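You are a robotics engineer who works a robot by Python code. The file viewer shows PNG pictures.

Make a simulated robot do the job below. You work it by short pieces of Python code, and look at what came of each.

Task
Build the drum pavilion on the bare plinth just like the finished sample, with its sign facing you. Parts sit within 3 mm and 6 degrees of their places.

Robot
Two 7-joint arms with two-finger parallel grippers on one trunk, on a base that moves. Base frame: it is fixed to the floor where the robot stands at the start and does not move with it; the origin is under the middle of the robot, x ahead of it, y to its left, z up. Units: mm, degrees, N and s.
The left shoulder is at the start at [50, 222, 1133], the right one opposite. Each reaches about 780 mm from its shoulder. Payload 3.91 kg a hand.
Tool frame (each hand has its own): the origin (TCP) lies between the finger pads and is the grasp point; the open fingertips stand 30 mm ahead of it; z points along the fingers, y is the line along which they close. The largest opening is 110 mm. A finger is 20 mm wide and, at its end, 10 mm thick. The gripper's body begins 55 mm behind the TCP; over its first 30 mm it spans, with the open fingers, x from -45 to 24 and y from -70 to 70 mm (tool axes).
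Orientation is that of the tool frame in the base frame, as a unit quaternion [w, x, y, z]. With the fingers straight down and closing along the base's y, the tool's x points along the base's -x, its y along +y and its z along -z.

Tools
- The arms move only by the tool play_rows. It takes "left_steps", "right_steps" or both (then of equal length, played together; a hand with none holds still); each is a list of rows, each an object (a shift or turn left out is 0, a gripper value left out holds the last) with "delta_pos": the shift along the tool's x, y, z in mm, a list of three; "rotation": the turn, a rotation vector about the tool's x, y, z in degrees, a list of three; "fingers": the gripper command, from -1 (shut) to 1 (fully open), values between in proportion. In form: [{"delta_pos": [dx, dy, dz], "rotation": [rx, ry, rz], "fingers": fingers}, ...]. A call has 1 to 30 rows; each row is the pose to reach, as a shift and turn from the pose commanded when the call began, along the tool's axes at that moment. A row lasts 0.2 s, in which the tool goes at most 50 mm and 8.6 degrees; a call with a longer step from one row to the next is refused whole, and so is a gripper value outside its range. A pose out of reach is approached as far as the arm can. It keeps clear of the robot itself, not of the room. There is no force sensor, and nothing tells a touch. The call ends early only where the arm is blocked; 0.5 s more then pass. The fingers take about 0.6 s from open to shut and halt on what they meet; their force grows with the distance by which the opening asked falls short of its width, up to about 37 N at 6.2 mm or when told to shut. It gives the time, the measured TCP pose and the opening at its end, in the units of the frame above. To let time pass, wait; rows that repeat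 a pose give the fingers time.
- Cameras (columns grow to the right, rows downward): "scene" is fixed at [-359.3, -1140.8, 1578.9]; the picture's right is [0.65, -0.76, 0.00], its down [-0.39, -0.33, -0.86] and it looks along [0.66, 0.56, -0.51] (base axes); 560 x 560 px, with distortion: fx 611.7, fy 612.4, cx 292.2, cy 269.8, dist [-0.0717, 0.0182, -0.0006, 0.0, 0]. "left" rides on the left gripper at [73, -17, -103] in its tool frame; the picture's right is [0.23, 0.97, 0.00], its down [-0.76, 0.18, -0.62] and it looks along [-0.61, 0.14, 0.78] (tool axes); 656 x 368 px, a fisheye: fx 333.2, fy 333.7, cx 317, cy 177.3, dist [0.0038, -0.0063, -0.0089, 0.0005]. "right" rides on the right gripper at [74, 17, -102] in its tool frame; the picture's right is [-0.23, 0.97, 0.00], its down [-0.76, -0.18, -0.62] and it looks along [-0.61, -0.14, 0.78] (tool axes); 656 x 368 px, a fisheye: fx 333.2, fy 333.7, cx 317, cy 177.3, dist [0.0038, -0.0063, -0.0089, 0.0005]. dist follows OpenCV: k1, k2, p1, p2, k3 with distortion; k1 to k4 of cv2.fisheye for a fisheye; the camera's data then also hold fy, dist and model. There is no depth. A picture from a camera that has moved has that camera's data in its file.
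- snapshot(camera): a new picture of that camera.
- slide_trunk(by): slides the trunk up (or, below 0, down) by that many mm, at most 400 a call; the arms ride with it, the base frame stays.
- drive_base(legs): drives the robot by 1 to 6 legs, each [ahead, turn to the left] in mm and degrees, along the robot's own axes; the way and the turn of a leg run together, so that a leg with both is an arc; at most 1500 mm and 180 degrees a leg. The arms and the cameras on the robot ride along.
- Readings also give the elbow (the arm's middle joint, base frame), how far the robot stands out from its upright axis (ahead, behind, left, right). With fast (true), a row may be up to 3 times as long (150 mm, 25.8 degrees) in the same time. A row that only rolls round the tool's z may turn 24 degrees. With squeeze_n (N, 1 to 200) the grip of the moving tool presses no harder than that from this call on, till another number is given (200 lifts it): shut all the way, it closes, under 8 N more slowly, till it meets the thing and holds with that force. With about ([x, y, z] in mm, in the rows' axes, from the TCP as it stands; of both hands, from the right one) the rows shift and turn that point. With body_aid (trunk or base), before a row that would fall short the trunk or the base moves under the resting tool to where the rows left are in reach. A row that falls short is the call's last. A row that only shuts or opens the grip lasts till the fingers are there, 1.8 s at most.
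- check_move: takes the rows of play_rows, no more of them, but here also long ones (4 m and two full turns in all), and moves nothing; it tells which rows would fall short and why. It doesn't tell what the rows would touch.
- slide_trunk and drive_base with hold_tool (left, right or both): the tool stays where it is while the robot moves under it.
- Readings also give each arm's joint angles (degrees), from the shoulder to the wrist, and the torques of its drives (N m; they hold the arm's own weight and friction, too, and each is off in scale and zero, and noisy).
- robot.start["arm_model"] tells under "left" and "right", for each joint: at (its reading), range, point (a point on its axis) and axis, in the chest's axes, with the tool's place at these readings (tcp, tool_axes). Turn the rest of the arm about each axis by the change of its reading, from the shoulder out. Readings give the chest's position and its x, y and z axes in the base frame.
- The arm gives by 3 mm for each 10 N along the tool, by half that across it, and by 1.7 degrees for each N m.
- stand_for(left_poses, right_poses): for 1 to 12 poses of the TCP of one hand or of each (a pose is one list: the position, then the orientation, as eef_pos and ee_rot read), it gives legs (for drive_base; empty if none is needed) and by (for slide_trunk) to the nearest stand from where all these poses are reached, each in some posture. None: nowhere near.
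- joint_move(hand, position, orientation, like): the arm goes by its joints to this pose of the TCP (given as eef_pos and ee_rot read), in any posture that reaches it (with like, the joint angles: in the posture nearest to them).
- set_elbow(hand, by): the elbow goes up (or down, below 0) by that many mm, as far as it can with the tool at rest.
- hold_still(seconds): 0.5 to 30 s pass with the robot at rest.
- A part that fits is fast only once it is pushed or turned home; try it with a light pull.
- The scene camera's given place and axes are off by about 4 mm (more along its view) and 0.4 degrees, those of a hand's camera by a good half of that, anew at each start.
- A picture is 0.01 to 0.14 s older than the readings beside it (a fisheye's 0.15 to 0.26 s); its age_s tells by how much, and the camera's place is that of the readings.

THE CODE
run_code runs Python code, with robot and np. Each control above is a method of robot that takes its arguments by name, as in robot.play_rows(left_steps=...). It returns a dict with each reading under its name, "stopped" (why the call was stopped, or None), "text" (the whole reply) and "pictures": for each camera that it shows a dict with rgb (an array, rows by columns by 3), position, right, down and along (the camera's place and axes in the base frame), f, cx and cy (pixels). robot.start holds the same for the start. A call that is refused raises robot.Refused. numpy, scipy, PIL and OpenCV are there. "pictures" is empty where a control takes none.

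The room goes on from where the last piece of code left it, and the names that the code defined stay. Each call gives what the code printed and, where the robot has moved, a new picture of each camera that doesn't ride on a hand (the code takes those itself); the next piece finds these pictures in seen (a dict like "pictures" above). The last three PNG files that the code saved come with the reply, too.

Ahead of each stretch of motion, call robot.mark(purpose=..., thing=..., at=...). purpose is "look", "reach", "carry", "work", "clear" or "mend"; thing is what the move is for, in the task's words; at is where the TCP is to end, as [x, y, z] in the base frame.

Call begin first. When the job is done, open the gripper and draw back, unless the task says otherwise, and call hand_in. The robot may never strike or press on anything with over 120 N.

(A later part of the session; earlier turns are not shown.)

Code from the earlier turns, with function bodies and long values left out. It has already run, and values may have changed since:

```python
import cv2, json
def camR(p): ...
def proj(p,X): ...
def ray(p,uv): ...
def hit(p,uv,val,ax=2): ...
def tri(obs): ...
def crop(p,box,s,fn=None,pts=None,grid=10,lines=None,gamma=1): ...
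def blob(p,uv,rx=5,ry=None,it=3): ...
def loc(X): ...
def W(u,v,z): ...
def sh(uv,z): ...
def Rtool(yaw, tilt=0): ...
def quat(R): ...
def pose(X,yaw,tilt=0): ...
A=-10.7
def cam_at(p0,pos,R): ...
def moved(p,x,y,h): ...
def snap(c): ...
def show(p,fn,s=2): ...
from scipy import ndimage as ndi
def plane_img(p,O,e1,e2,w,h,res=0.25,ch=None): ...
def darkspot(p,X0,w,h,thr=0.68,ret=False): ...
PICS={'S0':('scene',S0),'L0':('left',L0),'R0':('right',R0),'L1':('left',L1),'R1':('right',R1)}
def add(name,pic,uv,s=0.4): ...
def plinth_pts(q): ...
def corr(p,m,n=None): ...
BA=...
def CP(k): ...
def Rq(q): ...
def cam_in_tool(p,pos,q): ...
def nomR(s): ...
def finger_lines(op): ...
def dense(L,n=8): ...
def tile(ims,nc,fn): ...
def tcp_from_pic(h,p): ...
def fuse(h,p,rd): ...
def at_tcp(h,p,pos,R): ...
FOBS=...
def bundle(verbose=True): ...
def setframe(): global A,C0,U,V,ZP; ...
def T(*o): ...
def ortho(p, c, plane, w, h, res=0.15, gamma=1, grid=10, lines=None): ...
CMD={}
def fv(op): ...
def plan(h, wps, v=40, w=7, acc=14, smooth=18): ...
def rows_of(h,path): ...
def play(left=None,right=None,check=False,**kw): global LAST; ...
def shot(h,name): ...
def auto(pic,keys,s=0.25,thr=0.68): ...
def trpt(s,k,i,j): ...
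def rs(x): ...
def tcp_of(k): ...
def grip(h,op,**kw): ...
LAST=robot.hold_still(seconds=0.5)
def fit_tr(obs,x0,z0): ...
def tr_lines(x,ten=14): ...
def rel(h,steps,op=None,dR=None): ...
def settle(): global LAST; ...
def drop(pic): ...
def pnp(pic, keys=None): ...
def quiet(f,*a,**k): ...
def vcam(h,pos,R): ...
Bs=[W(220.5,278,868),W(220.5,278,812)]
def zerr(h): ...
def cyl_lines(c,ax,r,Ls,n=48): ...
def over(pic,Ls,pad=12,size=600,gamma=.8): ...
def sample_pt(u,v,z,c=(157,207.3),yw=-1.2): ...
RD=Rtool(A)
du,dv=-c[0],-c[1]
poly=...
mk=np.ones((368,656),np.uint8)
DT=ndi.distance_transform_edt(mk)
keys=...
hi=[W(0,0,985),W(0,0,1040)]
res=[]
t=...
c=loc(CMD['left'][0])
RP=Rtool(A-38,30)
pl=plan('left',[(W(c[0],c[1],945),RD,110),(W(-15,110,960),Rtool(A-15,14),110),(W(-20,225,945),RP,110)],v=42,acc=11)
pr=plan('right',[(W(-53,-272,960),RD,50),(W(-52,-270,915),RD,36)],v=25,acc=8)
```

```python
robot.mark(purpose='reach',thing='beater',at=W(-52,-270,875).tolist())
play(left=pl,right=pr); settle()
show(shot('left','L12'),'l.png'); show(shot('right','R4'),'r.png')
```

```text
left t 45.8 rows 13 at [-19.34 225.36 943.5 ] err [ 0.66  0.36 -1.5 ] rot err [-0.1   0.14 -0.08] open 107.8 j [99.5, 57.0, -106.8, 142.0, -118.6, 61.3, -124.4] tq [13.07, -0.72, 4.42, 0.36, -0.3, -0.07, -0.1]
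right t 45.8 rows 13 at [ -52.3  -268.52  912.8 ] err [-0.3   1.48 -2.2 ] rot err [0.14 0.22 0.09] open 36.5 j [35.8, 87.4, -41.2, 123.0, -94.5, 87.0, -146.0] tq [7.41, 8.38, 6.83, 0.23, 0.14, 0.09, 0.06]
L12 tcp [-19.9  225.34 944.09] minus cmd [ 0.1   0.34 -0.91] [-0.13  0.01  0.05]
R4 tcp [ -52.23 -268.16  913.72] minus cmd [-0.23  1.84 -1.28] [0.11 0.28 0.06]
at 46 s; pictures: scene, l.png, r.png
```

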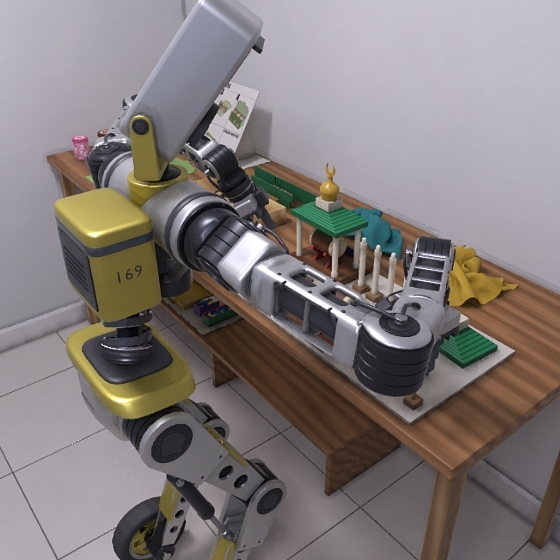

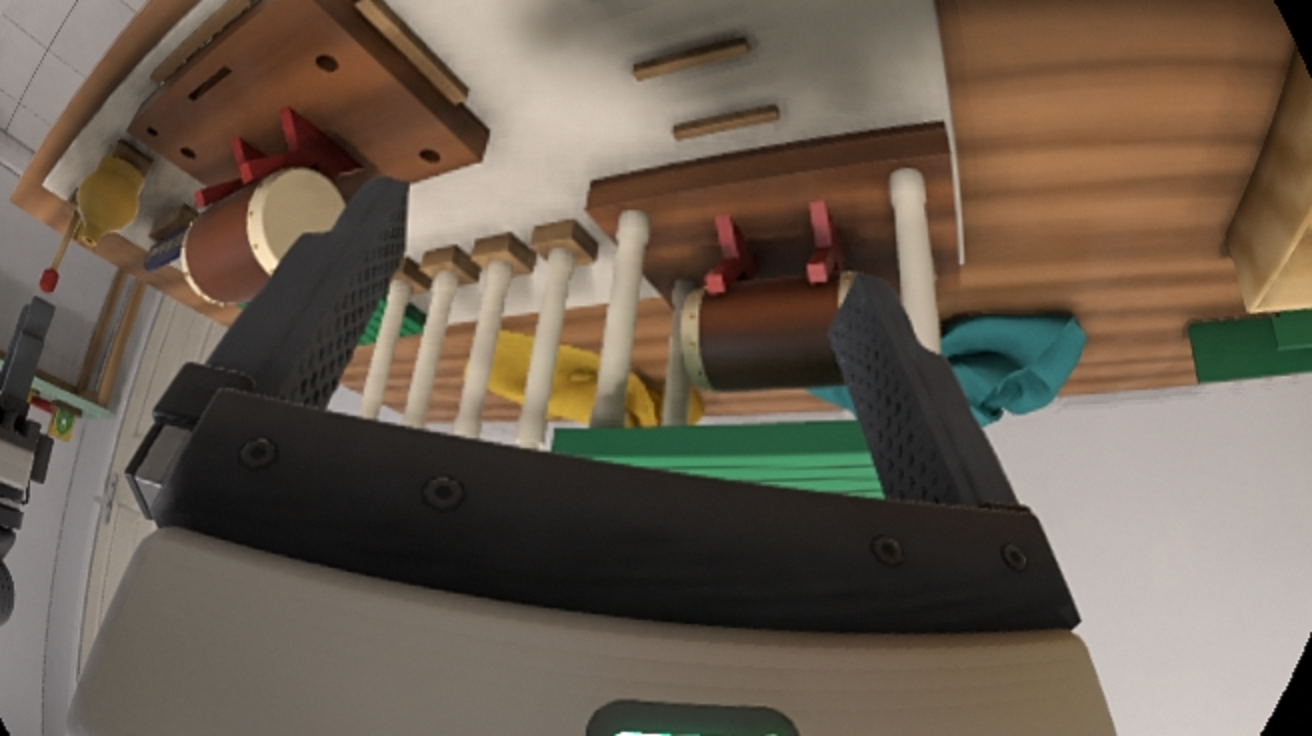

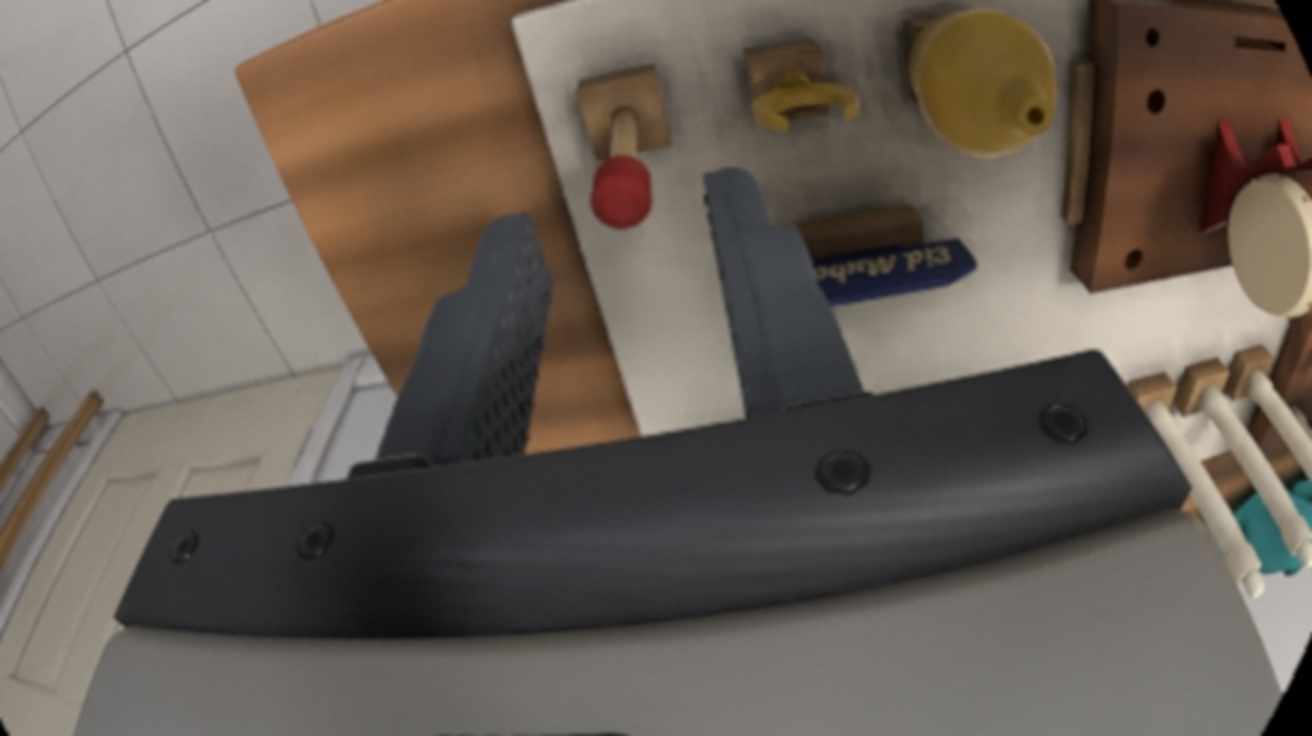

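```python
auto('L12',['NL','FL','NR','B','SG']); auto('R4',['B','NR','FR','SG'])
r4=PICS['R4'][1]
tile([crop(r4,(245,0,375,150),5,gamma=.8),crop(r4,(365,0,535,160),4.5,gamma=.7)],2,'a.png')
tile([crop(r4,(560,165,656,305),5,gamma=1.2),crop(PICS['L12'][1],(0,50,130,180),5.5,gamma=.7)],2,'b.png')
```

```text
L12 NL [162.88  31.17] off [2.21 0.45 0.  ] [10.4 10.4]
L12 FL [214.46  77.49] off [1.99 0.13 0.  ] [10.2 10.4]
L12 NR [93.53 76.07] off [1.98 0.85 0.  ] [10.4 10.4]
L12 B [75.57 65.44] off [2.26 0.74 0.  ] [7.2 7.6]
L12 SG [103.58  41.92] off [2.4  0.26 0.  ] [ 5. 41.]
R4 B [575.72  18.35] off [1.27 2.03 0.  ] [7.2 7.6]
R4 NR [577.57  50.42] off [1.32 2.19 0.  ] [10.2 10.4]
R4 FR [566.7  129.13] off [1.46 2.54 0.  ] [ 9.6 10.2]
R4 SG [630.22  21.81] off [1.34 2.26 0.  ] [ 4.4 41. ]
at 46 s; pictures: a.png, b.png
```

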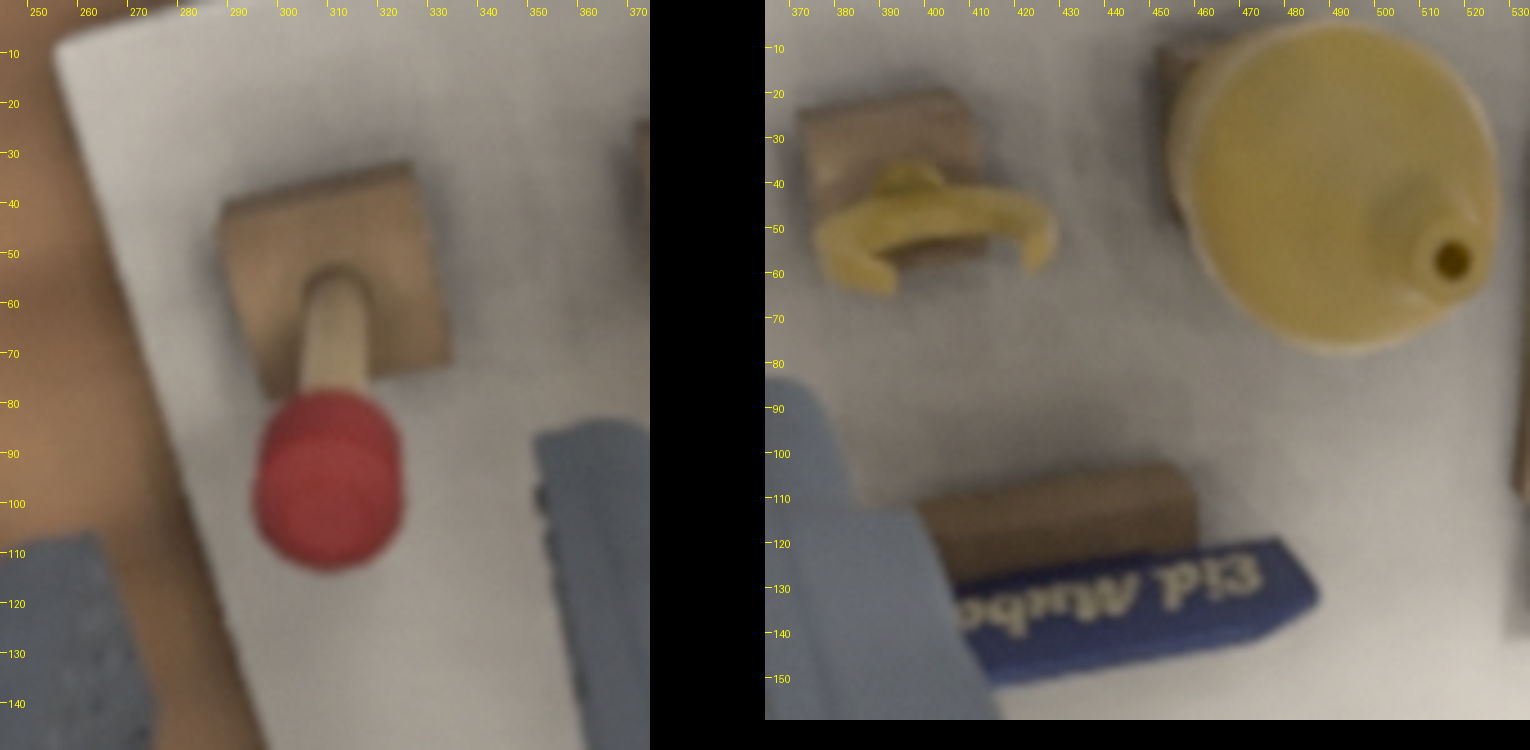

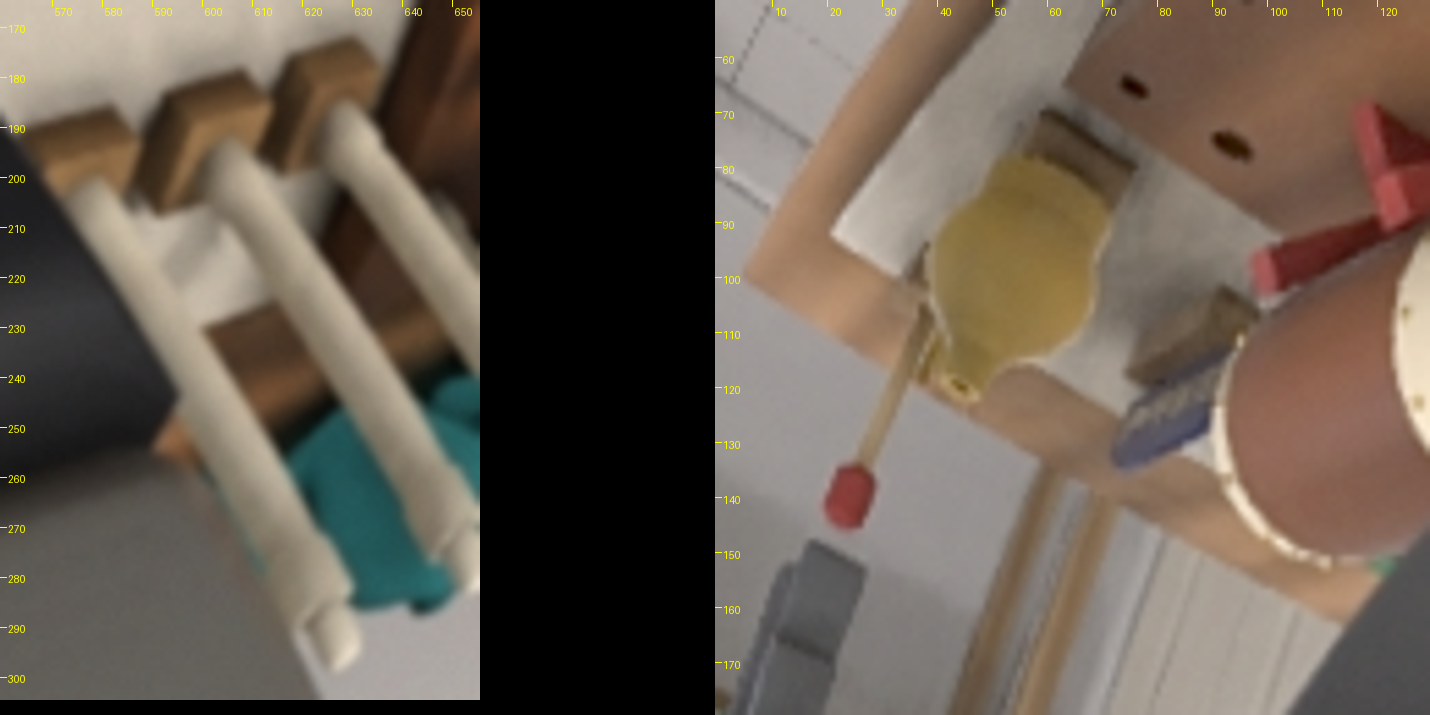

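```python
add('dometop','R4',(517.3,57.4),0.4); add('dometop','L12',(44.3,119.6),0.4)
add('beatop','R4',(310.2,100.6),0.7); add('beatop','L12',(22.8,143.3),0.7)
add('matNR','R4',(255,9),0.8); add('p3top','R4',(627.8,295),0.8)
for pic,uv in (('R0',(111,168.7)),('L1',(72.3,21.8)),('R1',(366.7,11.5)),('S0',(413.2,397.6)),('R4',(312,59.5))): add('beabase',pic,uv,0.7)
FOBS['right']=FOBS['right'][:4]+[((1,-1),36.3,(264.6,105.8)),((-1,-1),36.3,(276.3,141.5)),((1,1),36.3,(351,87))]
bundle(['L12','R4','fright','R1']); setframe()
for k in ('beatop','beabase','dometop','roofhole','p1top','p2top','p3top'): print(k,loc(BA['X'][k]))
print(loc(tcp_of('R4')[0]),loc(CMD['right'][0]))
```

```text
cost 47.2 211 finger [ 9.63  0.76 29.71]
q [ 535.21 -500.26  808.59  -10.62   36.     68.11   24.07  -61.88  -61.96  -72.11] sd [0.44 0.28 0.82 0.07]
scene [ 0.77 -0.52  1.14 -0.08 -0.34 -0.13  0.  ] sd [3.   3.05 2.88 0.13 0.13 0.15]
left [ 0.55 -1.59 -5.9  -0.1   0.03  0.05 -0.01] sd [0.24 0.48 0.77 0.08 0.07 0.06]
right [ 1.98  3.43  7.2  -0.14  0.09  0.    0.  ] sd [0.27 0.51 0.78 0.1  0.09 0.07]
R1 [ 0.58  0.78  0.06 -0.   -0.03  0.05] worst (0.46, 'beatop')
L12 [-1.14  0.13  0.26 -0.02  0.04 -0.02] worst (0.3, 'dometop')
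R4 [-0.31 -0.74 -0.41 -0.03  0.05 -0.  ] worst (0.56, 'p3top')
fright  worst (0.81, 3)
beatop [ -52.36 -270.44  866.82]
beabase [ -52.15 -270.52  802.5 ]
dometop [ -52.48 -155.28  854.12]
roofhole [ 161.21 -186.37  846.33]
p1top [148.47  74.85 928.7 ]
p2top [148.79  28.69 928.16]
p3top [148.56 -17.27 928.06]
[ -52.92 -269.37  913.27] [ -52.45 -270.35  915.  ]
at 46 s; pictures: none, as the robot has not moved
```

```python
RD=Rtool(A); tgt=W(-51.8,-271.4,877.5)
play(right=plan('right',[(tgt,RD,30)],v=22,acc=10)+[(tgt,RD,0)],squeeze_n=20); settle()
shot('right','R5'); crop(PICS['R5'][1],(230,20,400,200),5,'a.png',gamma=.8)
shot('left','L13'); crop(PICS['L13'][1],(0,80,90,180),6,'b.png',gamma=.8)
```

```text
right t 48.7 rows 5 at [ -52.22 -270.6   876.4 ] err [-0.42  0.8  -1.1 ] rot err [0.02 0.23 0.07] open 13.8 j [32.2, 86.0, -44.2, 121.4, -99.0, 82.0, -146.3] tq [6.95, 8.78, 6.53, 0.43, 0.07, 0.02, 0.04]
R5 tcp [ -51.9  -270.45  877.99] minus cmd [-0.1   0.95  0.49] [-0.04  0.26  0.09]
L13 tcp [-20.12 224.95 944.08] minus cmd [ 0.16  0.31 -0.92] [-0.13  0.02  0.06]
at 49 s; pictures: scene, a.png, b.png
```

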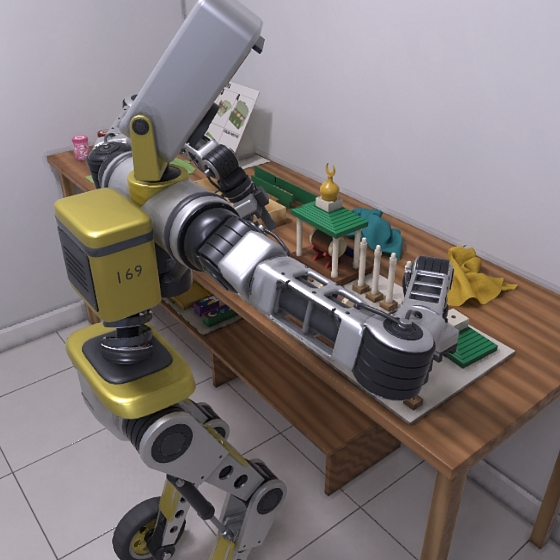

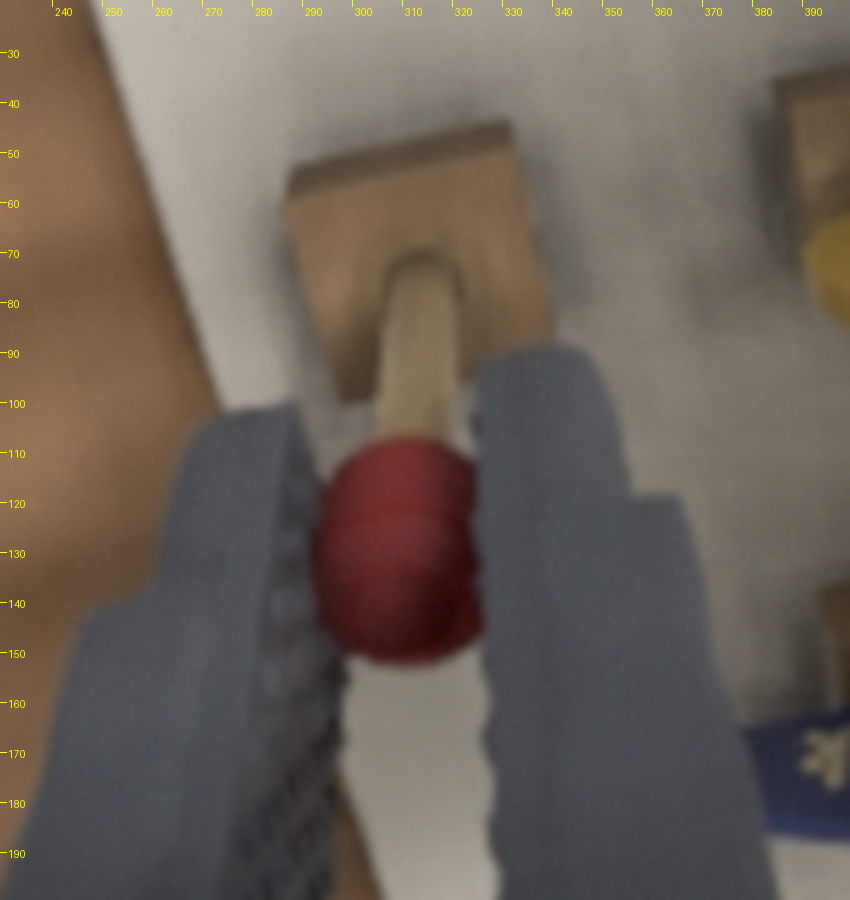

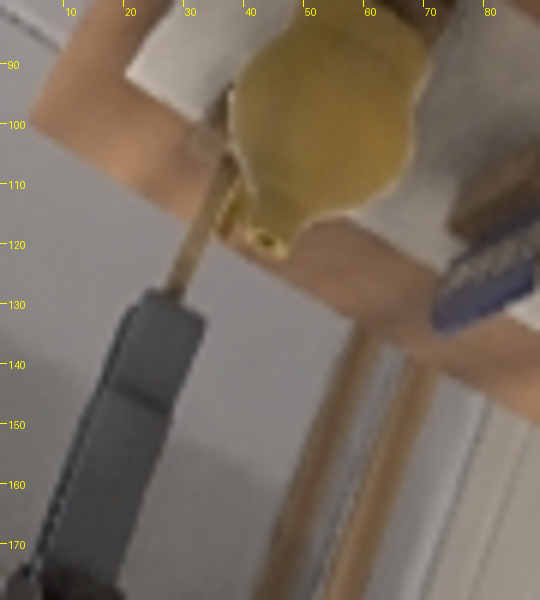

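```python
drop('L13')
robot.mark(purpose='carry',thing='beater',at=W(-62,-72,883).tolist())
play(right=plan('right',[(W(-51.8,-271.4,935),),(W(-66,-200,968),),(W(-66,-120,968),),(W(-61.5,-73,945),),(W(-61.5,-73,905),)],v=40,acc=10)); settle()
show(shot('right','R6'),'r.png'); shot('left','L13')
tile([crop(PICS['R6'][1],(270,20,360,160),6,gamma=.7),crop(PICS['L13'][1],(20,45,110,185),6,gamma=.7)],2,'a.png')
print(proj(CP('R6'),Bs))
crop(PICS['R6'][1],(556,200,656,340),7,'b.png',gamma=.7)
```

```text
right t 52.0 rows 12 at [-62.16 -72.24 903.5 ] err [-0.66  0.76 -1.5 ] rot err [0.01 0.11 0.07] open 13.8 j [61.9, 52.4, -69.3, 133.1, -103.7, 99.9, -104.4] tq [9.81, 2.64, 5.68, 0.81, -0.05, -0.06, 0.0]
R6 tcp [-61.98 -72.55 904.38] minus cmd [-0.48  0.45 -0.62] [-0.01  0.13  0.05]
L13 tcp [-20.13 225.   944.07] minus cmd [ 0.15  0.36 -0.93] [-0.13  0.02  0.06]
[[632.04 273.  ]
 [614.22 241.76]]
at 53 s; pictures: scene, r.png, a.png, b.png
```

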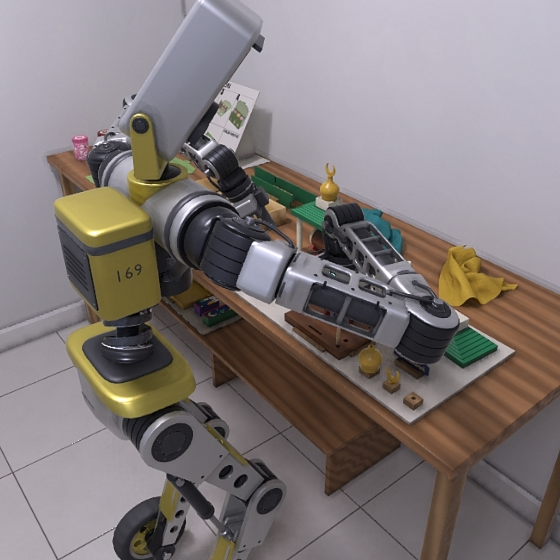

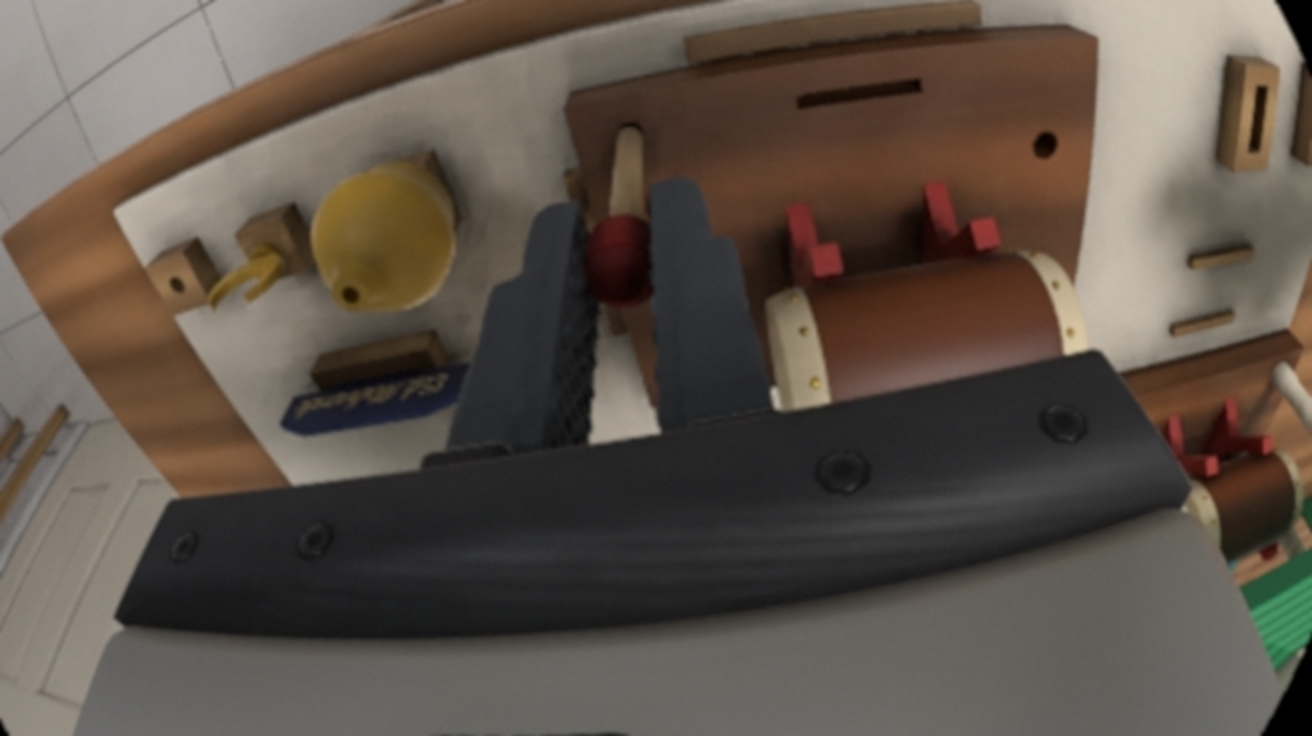

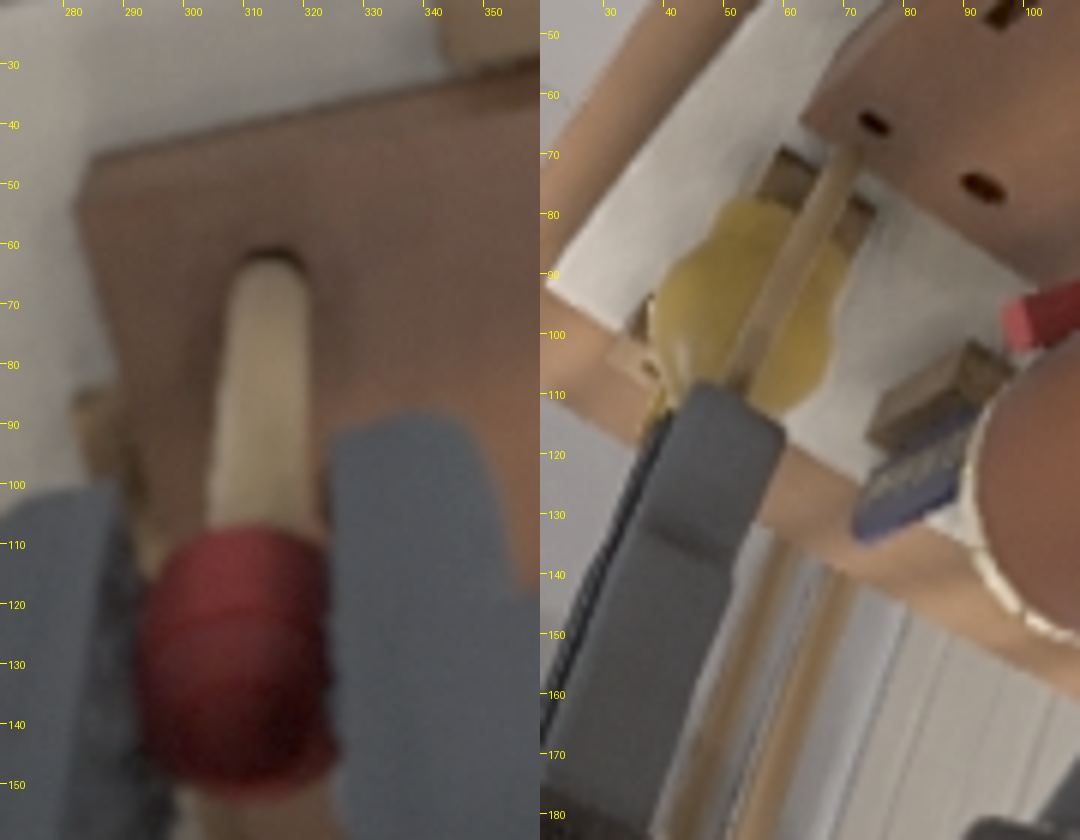

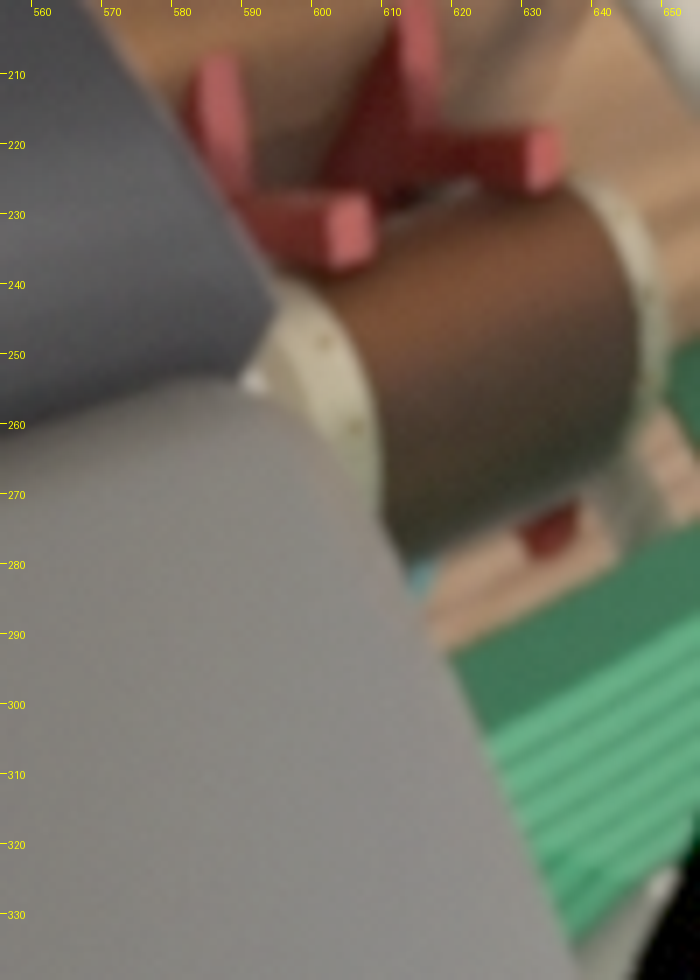

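```python
print('elbow',loc(LAST['right_elbow']),loc(LAST['left_elbow']),LAST['chest position'])
auto('R6',['NL','SG']); auto('L13',['NL','FL','NR','B','SG'])
add('dometop','R6',(175,147),0.6); add('beabase','R6',(88,142.3),0.6); add('matNR','R6',(57,105),1.0)
bundle(['R6','L13']); setframe(); print(loc(tcp_of('R6')[0]),loc(CMD['right'][0]))
def peg_lines(tip,r,L,top=None):
    tip=np.array(tip,float); top=tip+[0,0,L] if top is None else np.array(top,float)
    return cyl_lines(tip,(0,0,1),r,[0])+cyl_lines(top,(0,0,1),r,[0])
hole=lambda k,r: cyl_lines(loc(BA['X'][k]),(0,0,1),r,[0])
t=loc(tcp_of('R6')[0]); tip=t+[0,0,-88]
Ls=peg_lines(tip,3,30)+hole('B',3.6)
tile([over(k,Ls,pad=8,size=700,gamma=.7) for k in('R6','L13')],2,'a.png'); print(tip)
```

```text
elbow [-152.51 -344.56 1048.6 ] [-139.21  564.27 1160.1 ] [189.5, -327.2, 1136.4]
R6 NL [522.17  72.03] off [1.2  0.37 0.  ] [10.4 10.6]
R6 SG [429.75  46.16] off [1.12 0.24 0.  ] [ 4.8 41. ]
L13 NL [162.6   30.94] off [1.  0.7 0. ] [10.2 10.4]
L13 FL [214.27  77.28] off [0.71 0.48 0.  ] [10.4 10.4]
L13 NR [93.29 76.  ] off [0.89 0.89 0.  ] [10.  10.4]
L13 B [75.19 65.29] off [0.91 0.78 0.  ] [7.4 7.8]
L13 SG [103.24  41.77] off [1.13 0.35 0.  ] [ 5.  40.8]
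cost 50.5 231 finger [ 9.62  0.75 29.57]
q [ 535.39 -500.28  808.68  -10.64   36.01   68.12   24.07  -61.85  -61.98  -72.12] sd [0.4  0.27 0.73 0.07]
scene [ 0.71 -0.44  0.94 -0.07 -0.33 -0.12  0.  ] sd [2.99 3.04 2.85 0.13 0.13 0.15]
left [ 0.57 -1.49 -5.97 -0.1   0.01  0.06 -0.01] sd [0.23 0.46 0.71 0.08 0.07 0.06]
right [ 1.98  3.48  7.13 -0.15  0.09 -0.    0.01] sd [0.26 0.5  0.73 0.1  0.08 0.06]
R6 [-0.66  0.07 -0.25 -0.02  0.03  0.03] worst (0.76, 'matNR')
L13 [-0.68 -0.03  0.19 -0.01  0.01 -0.02] worst (0.2, 'NL')
[-62.85 -72.64 904.1 ] [-61.67 -73.02 905.  ]
[-62.85 -72.64 816.1 ]
at 53 s; pictures: a.png
```

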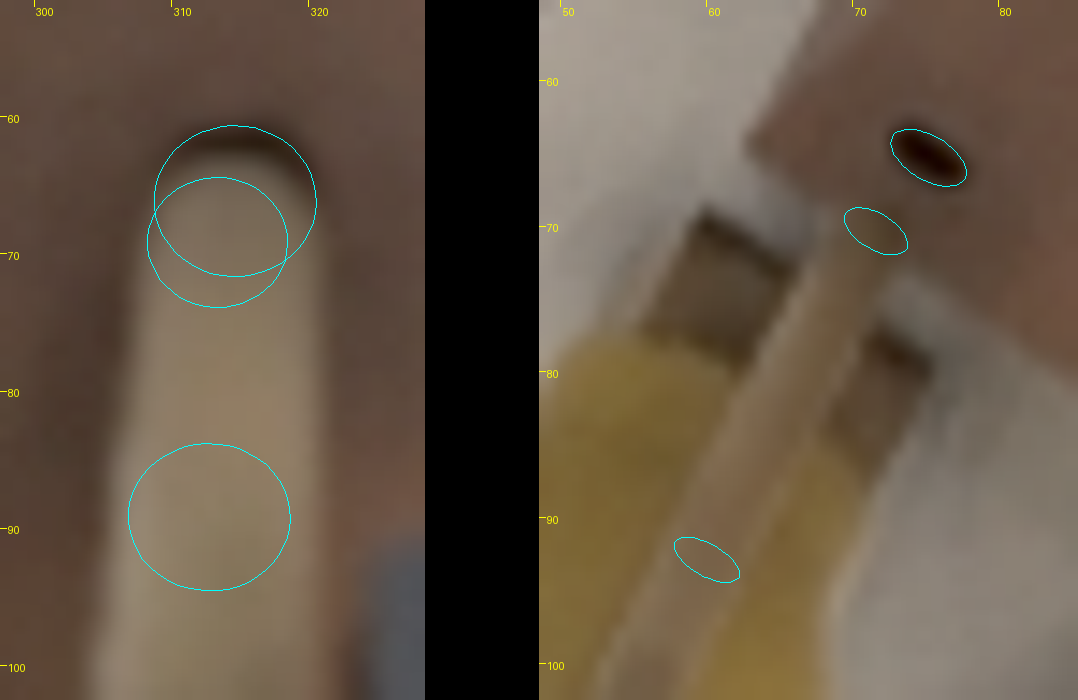

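```python
play(right=rel('right',[(1.1,.1,-2),(1.1,.1,-5),(1.1,.1,-8),(1.1,.1,-11.5)]))
if zerr('right')<0.8:
    play(right=rel('right',[(0,0,-4),(0,0,-8),(0,0,-11)]))
settle()
shot('right','R7'); quiet(auto,'R7',['NL','SG']); pnp('R7'); shot('left','t')
tile([crop(PICS['R6'][1],(270,20,360,160),5,gamma=.7),crop(PICS['R7'][1],(270,20,360,160),5,gamma=.7),crop(PICS['t'][1],(20,45,110,185),5,gamma=.7)],3,'a.png'); drop('t')
```

```text
right t 53.6 rows 4 at [-61.23 -71.04 893.2 ] err [-0.67  1.89 -0.3 ] rot err [0.01 0.11 0.07] open 13.8 j [60.6, 52.3, -70.3, 132.3, -105.7, 98.7, -105.0] tq [10.26, 1.4, 5.55, 1.0, 0.0, 0.02, 0.09]
right t 54.4 rows 3 at [-60.94 -70.98 884.5 ] err [-0.37  1.94  2.  ] rot err [-0.1   0.12  0.07] open 13.8 j [59.5, 52.3, -71.2, 131.8, -107.5, 97.6, -105.5] tq [8.41, 2.79, 4.22, 0.49, -0.22, -0.13, 0.0]
R7 tcp [-61.02 -71.7  884.06] minus cmd [-0.45  1.22  1.56] [-0.13  0.17  0.02]
R7 pnp tcp [-61.28 -71.66 883.91] minus cmd [-0.72  1.26  1.41] res 0.11
t tcp [-20.58 225.04 943.98] minus cmd [-0.06  0.41 -1.02] [-0.26  0.01  0.04]
at 55 s; pictures: scene, a.png
```

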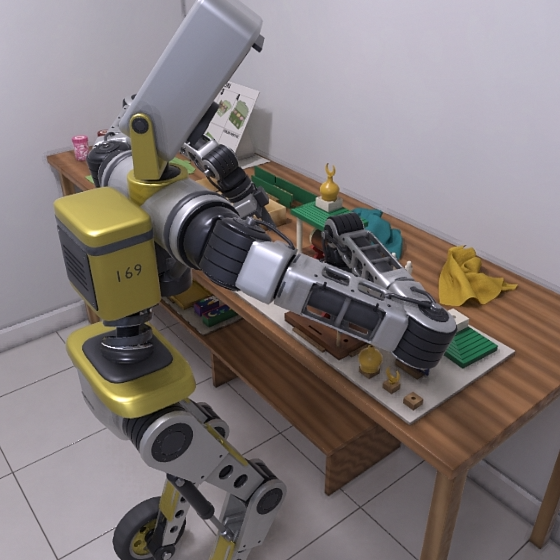

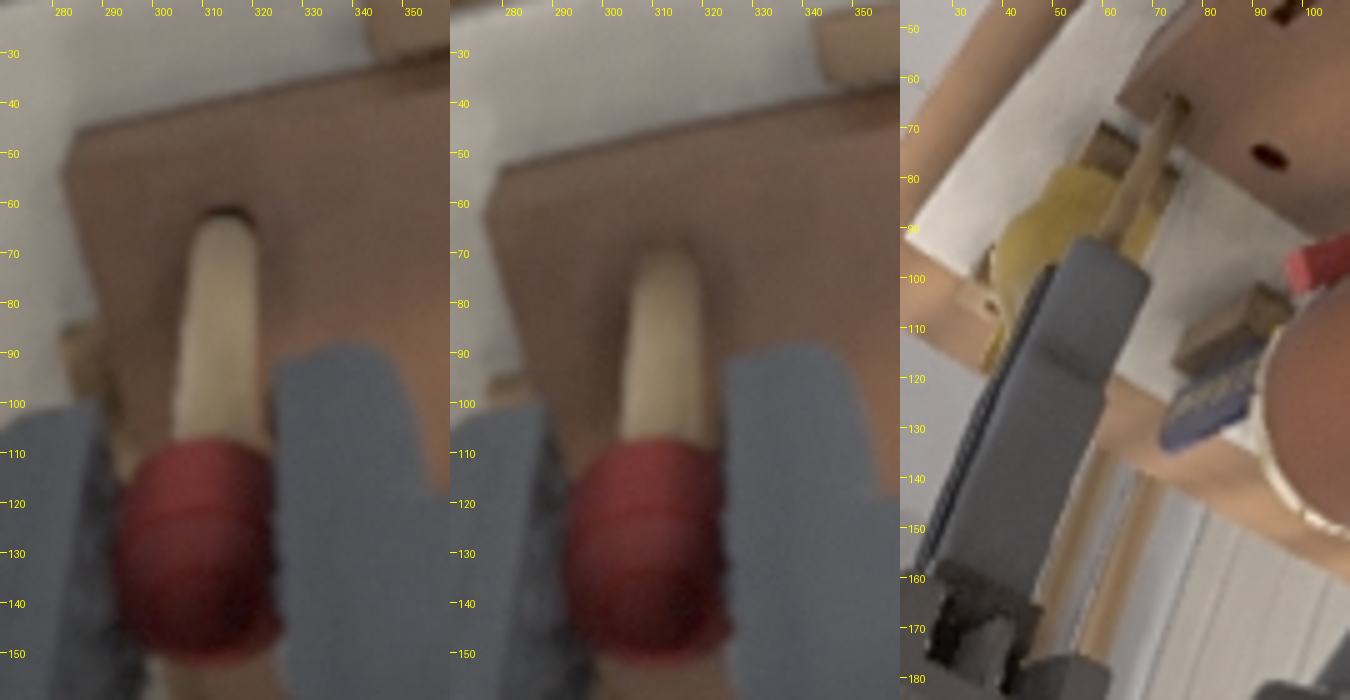

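```python
cs=sample_pt(-62,-72,874)
a=over('R6',cyl_lines(cs,(0,0,1),7,[0,-14]),pad=14,size=500,gamma=.6)
b=over('R7',cyl_lines(cs,(0,0,1),7,[0,-14]),pad=14,size=500,gamma=.6)
tile([a,b],2,'a.png')
tile([ortho(CP(k),(9,-206,815),'vz',110,60,.17,gamma=.7) for k in ('S0','L4','R4','R6','L10','R7')],2,'b.png')
```

```text
at 55 s; pictures: a.png, b.png
```

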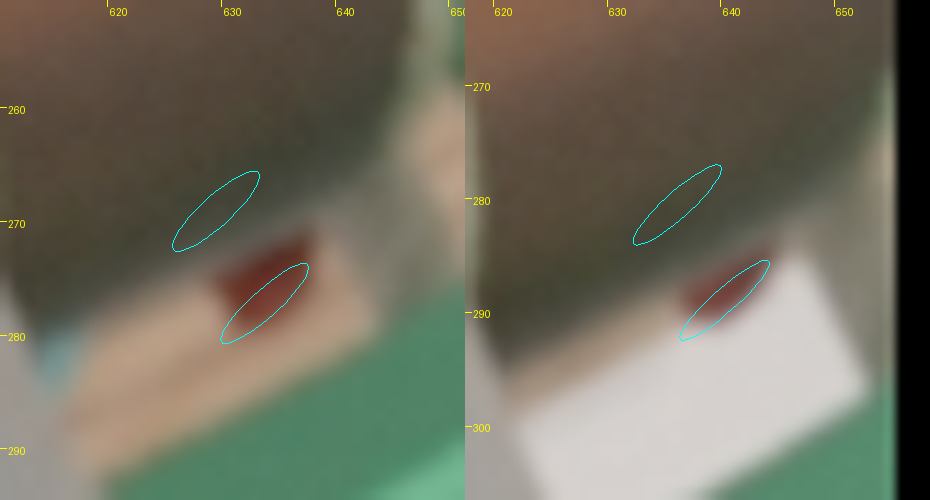

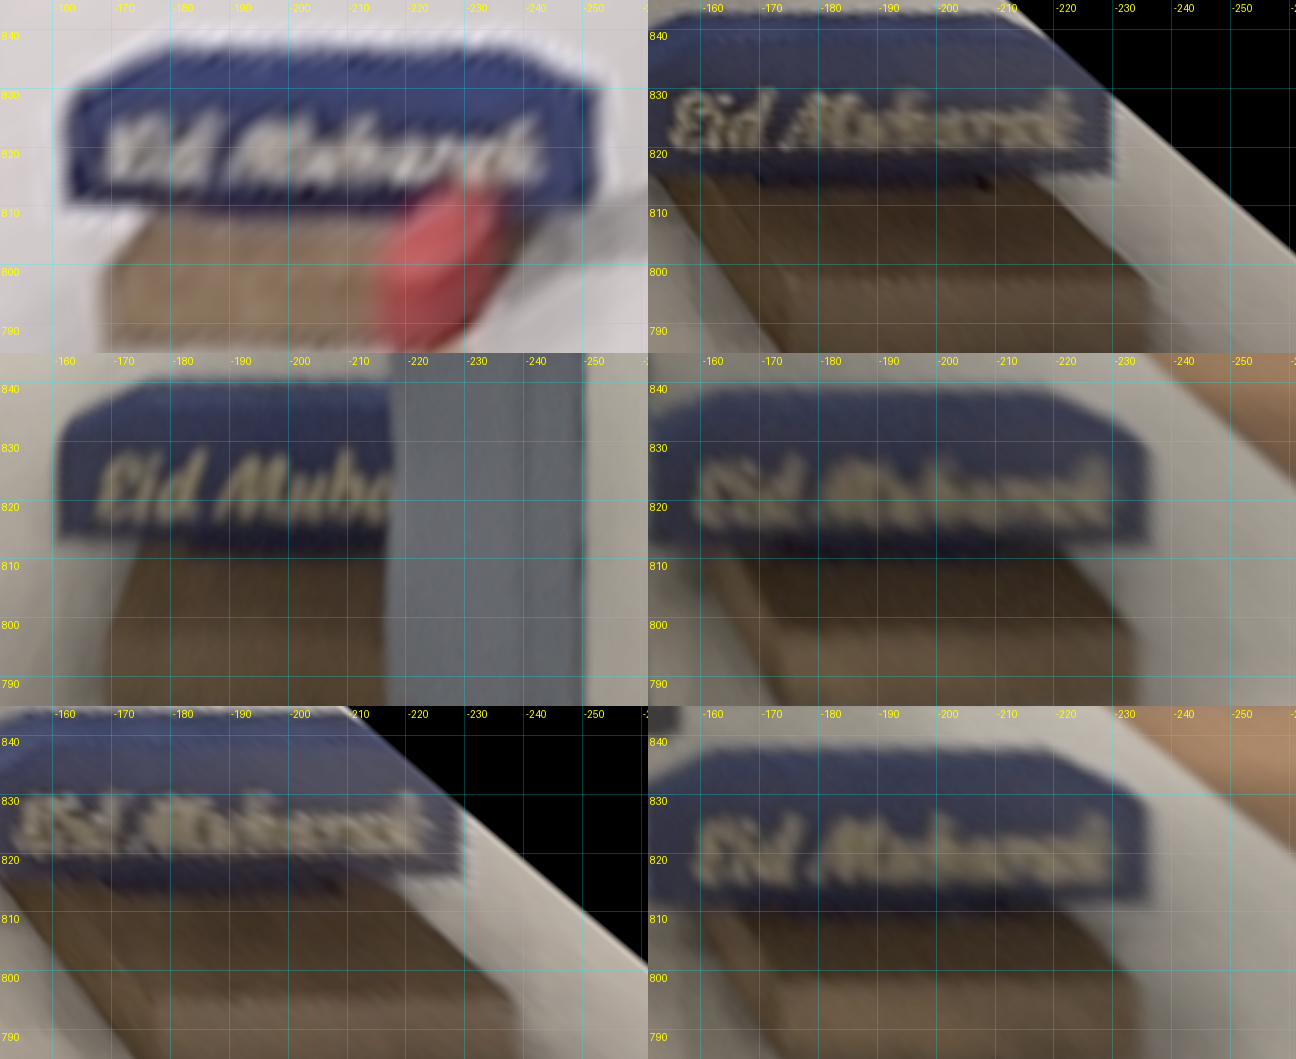

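```python
tile([ortho(CP(k),(14.5,-200,815),'vz',110,60,.17,gamma=.7) for k in ('S0','L4','R4','R6','R1','L1')],2,'b.png')
tile([ortho(CP(k),(14.5,-200,800),'uv',110,50,.17,gamma=.6) for k in ('R4','R6','R1','L4')],2,'a.png')
```

```text
at 55 s; pictures: b.png, a.png
```

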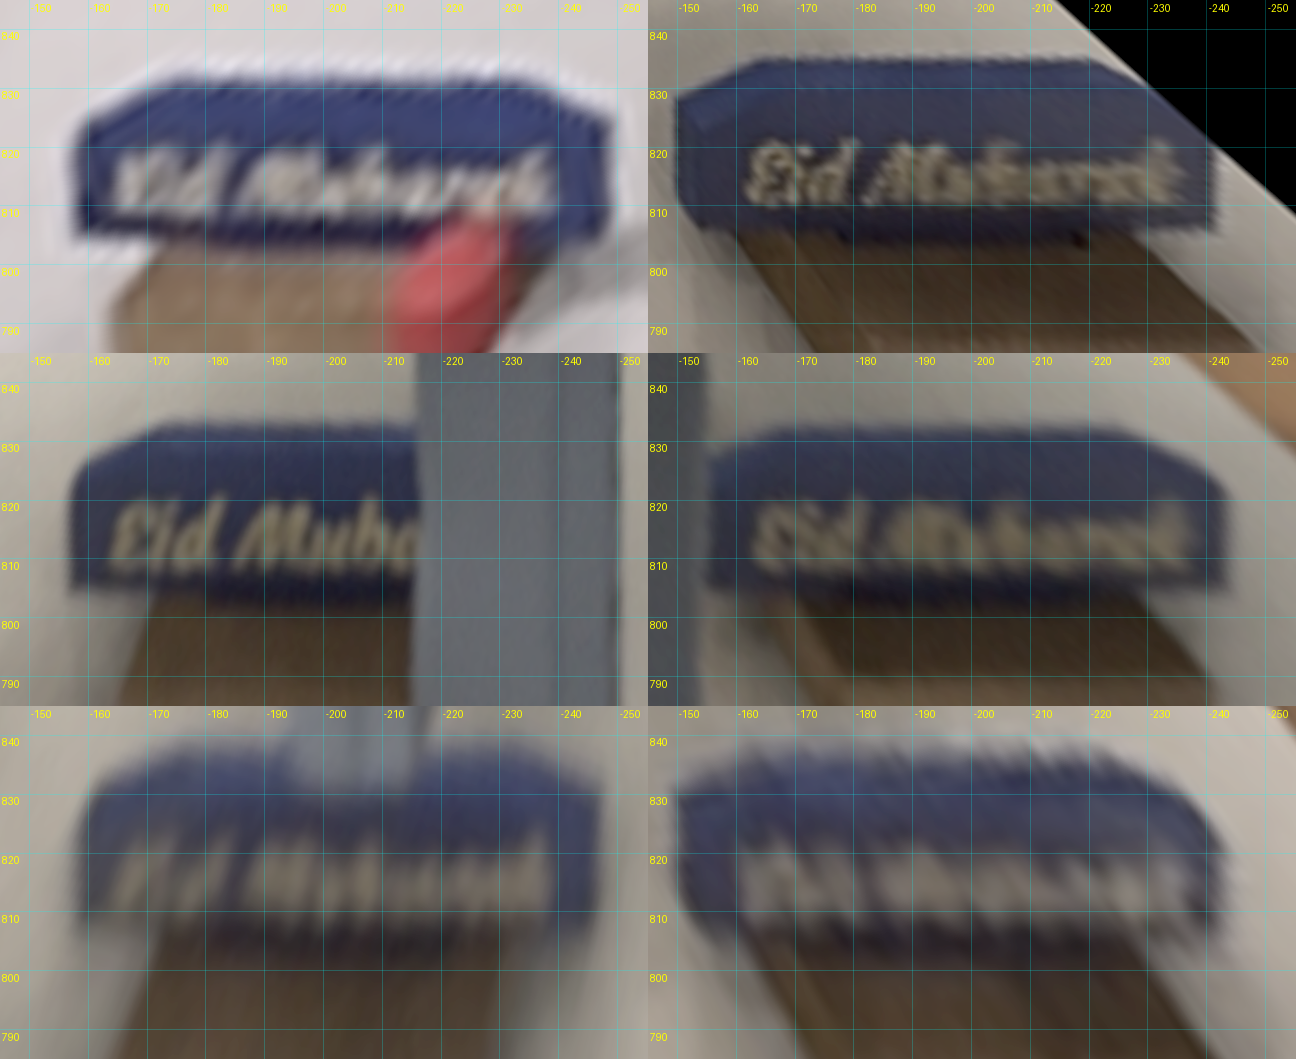

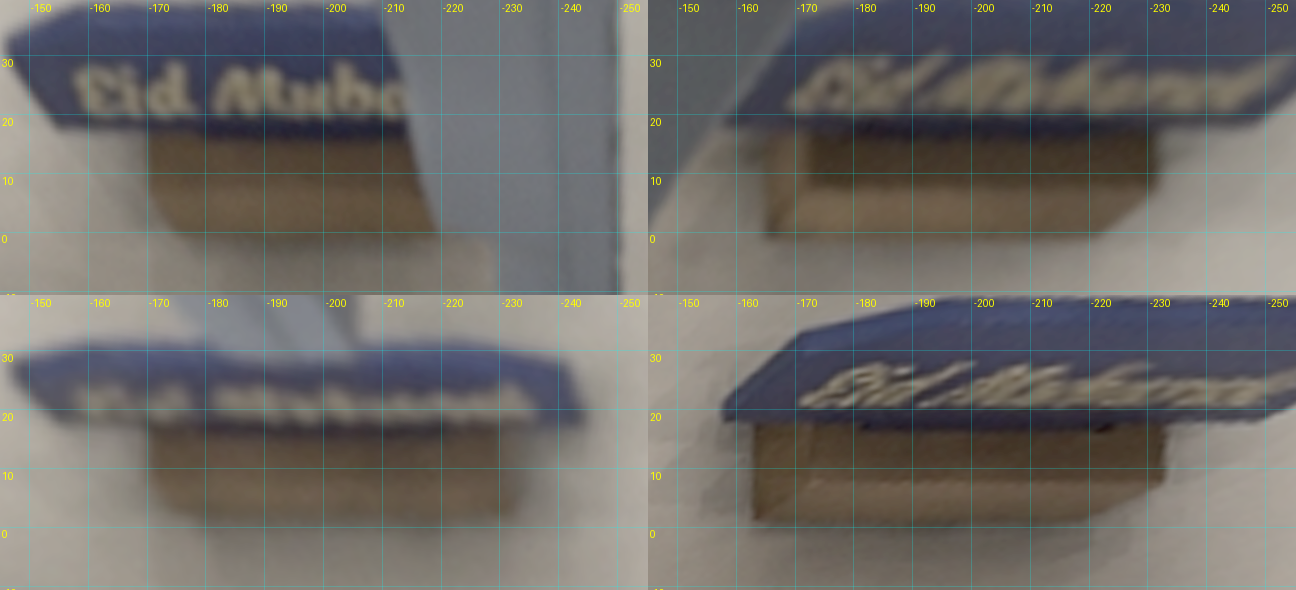

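```python
RD=Rtool(A); RS=Rtool(A-90)
robot.mark(purpose='clear',thing='beater',at=W(-61,-73,925).tolist())
play(right=rel('right',[(0,0,1.5)],op=30))
c=loc(CMD['right'][0]); tgt=W(17.8,-201.0,839)
pr=plan('right',[(W(c[0],c[1],928),RD,30),(W(-15,-170,930),Rtool(A-55),30),(W(17.8,-201,895),RS,30),(tgt,RS,24)],v=40,w=8.3,acc=11)
play(right=pr,check=True)
robot.mark(purpose='reach',thing='sign',at=tgt.tolist())
play(right=pr+[(tgt,RS,0)],squeeze_n=20); settle()
show(shot('right','R8'),'r.png'); shot('left','t'); crop(PICS['t'][1],(0,20,180,185),5,'l.png',gamma=.8); drop('t')
```

```text
right t 55.5 rows 1 at [-60.92 -71.08 884.3 ] err [-0.35  1.84  0.3 ] rot err [-0.09  0.24  0.07] open 29.9 j [59.5, 52.3, -71.2, 131.8, -107.4, 97.6, -105.4] tq [10.3, 1.86, 5.86, 1.26, 0.03, 0.01, 0.05]
17 rows: every row is in reach
right t 60.8 rows 18 at [  16.97 -200.83  837.8 ] err [-0.83  0.17 -1.2 ] rot err [-0.09 -0.07 -0.08] open 3.1 j [54.3, 64.8, -67.0, 110.3, -107.1, 85.8, -47.5] tq [10.9, 4.64, 6.93, 0.91, 0.06, -0.01, 0.04]
R8 tcp [  17.21 -200.79  838.3 ] minus cmd [-0.59  0.21 -0.7 ] [-0.06 -0.07 -0.13]
t tcp [-20.36 224.93 944.07] minus cmd [ 0.16  0.3  -0.93] [-0.13  0.02  0.06]
at 61 s; pictures: scene, r.png, l.png
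```

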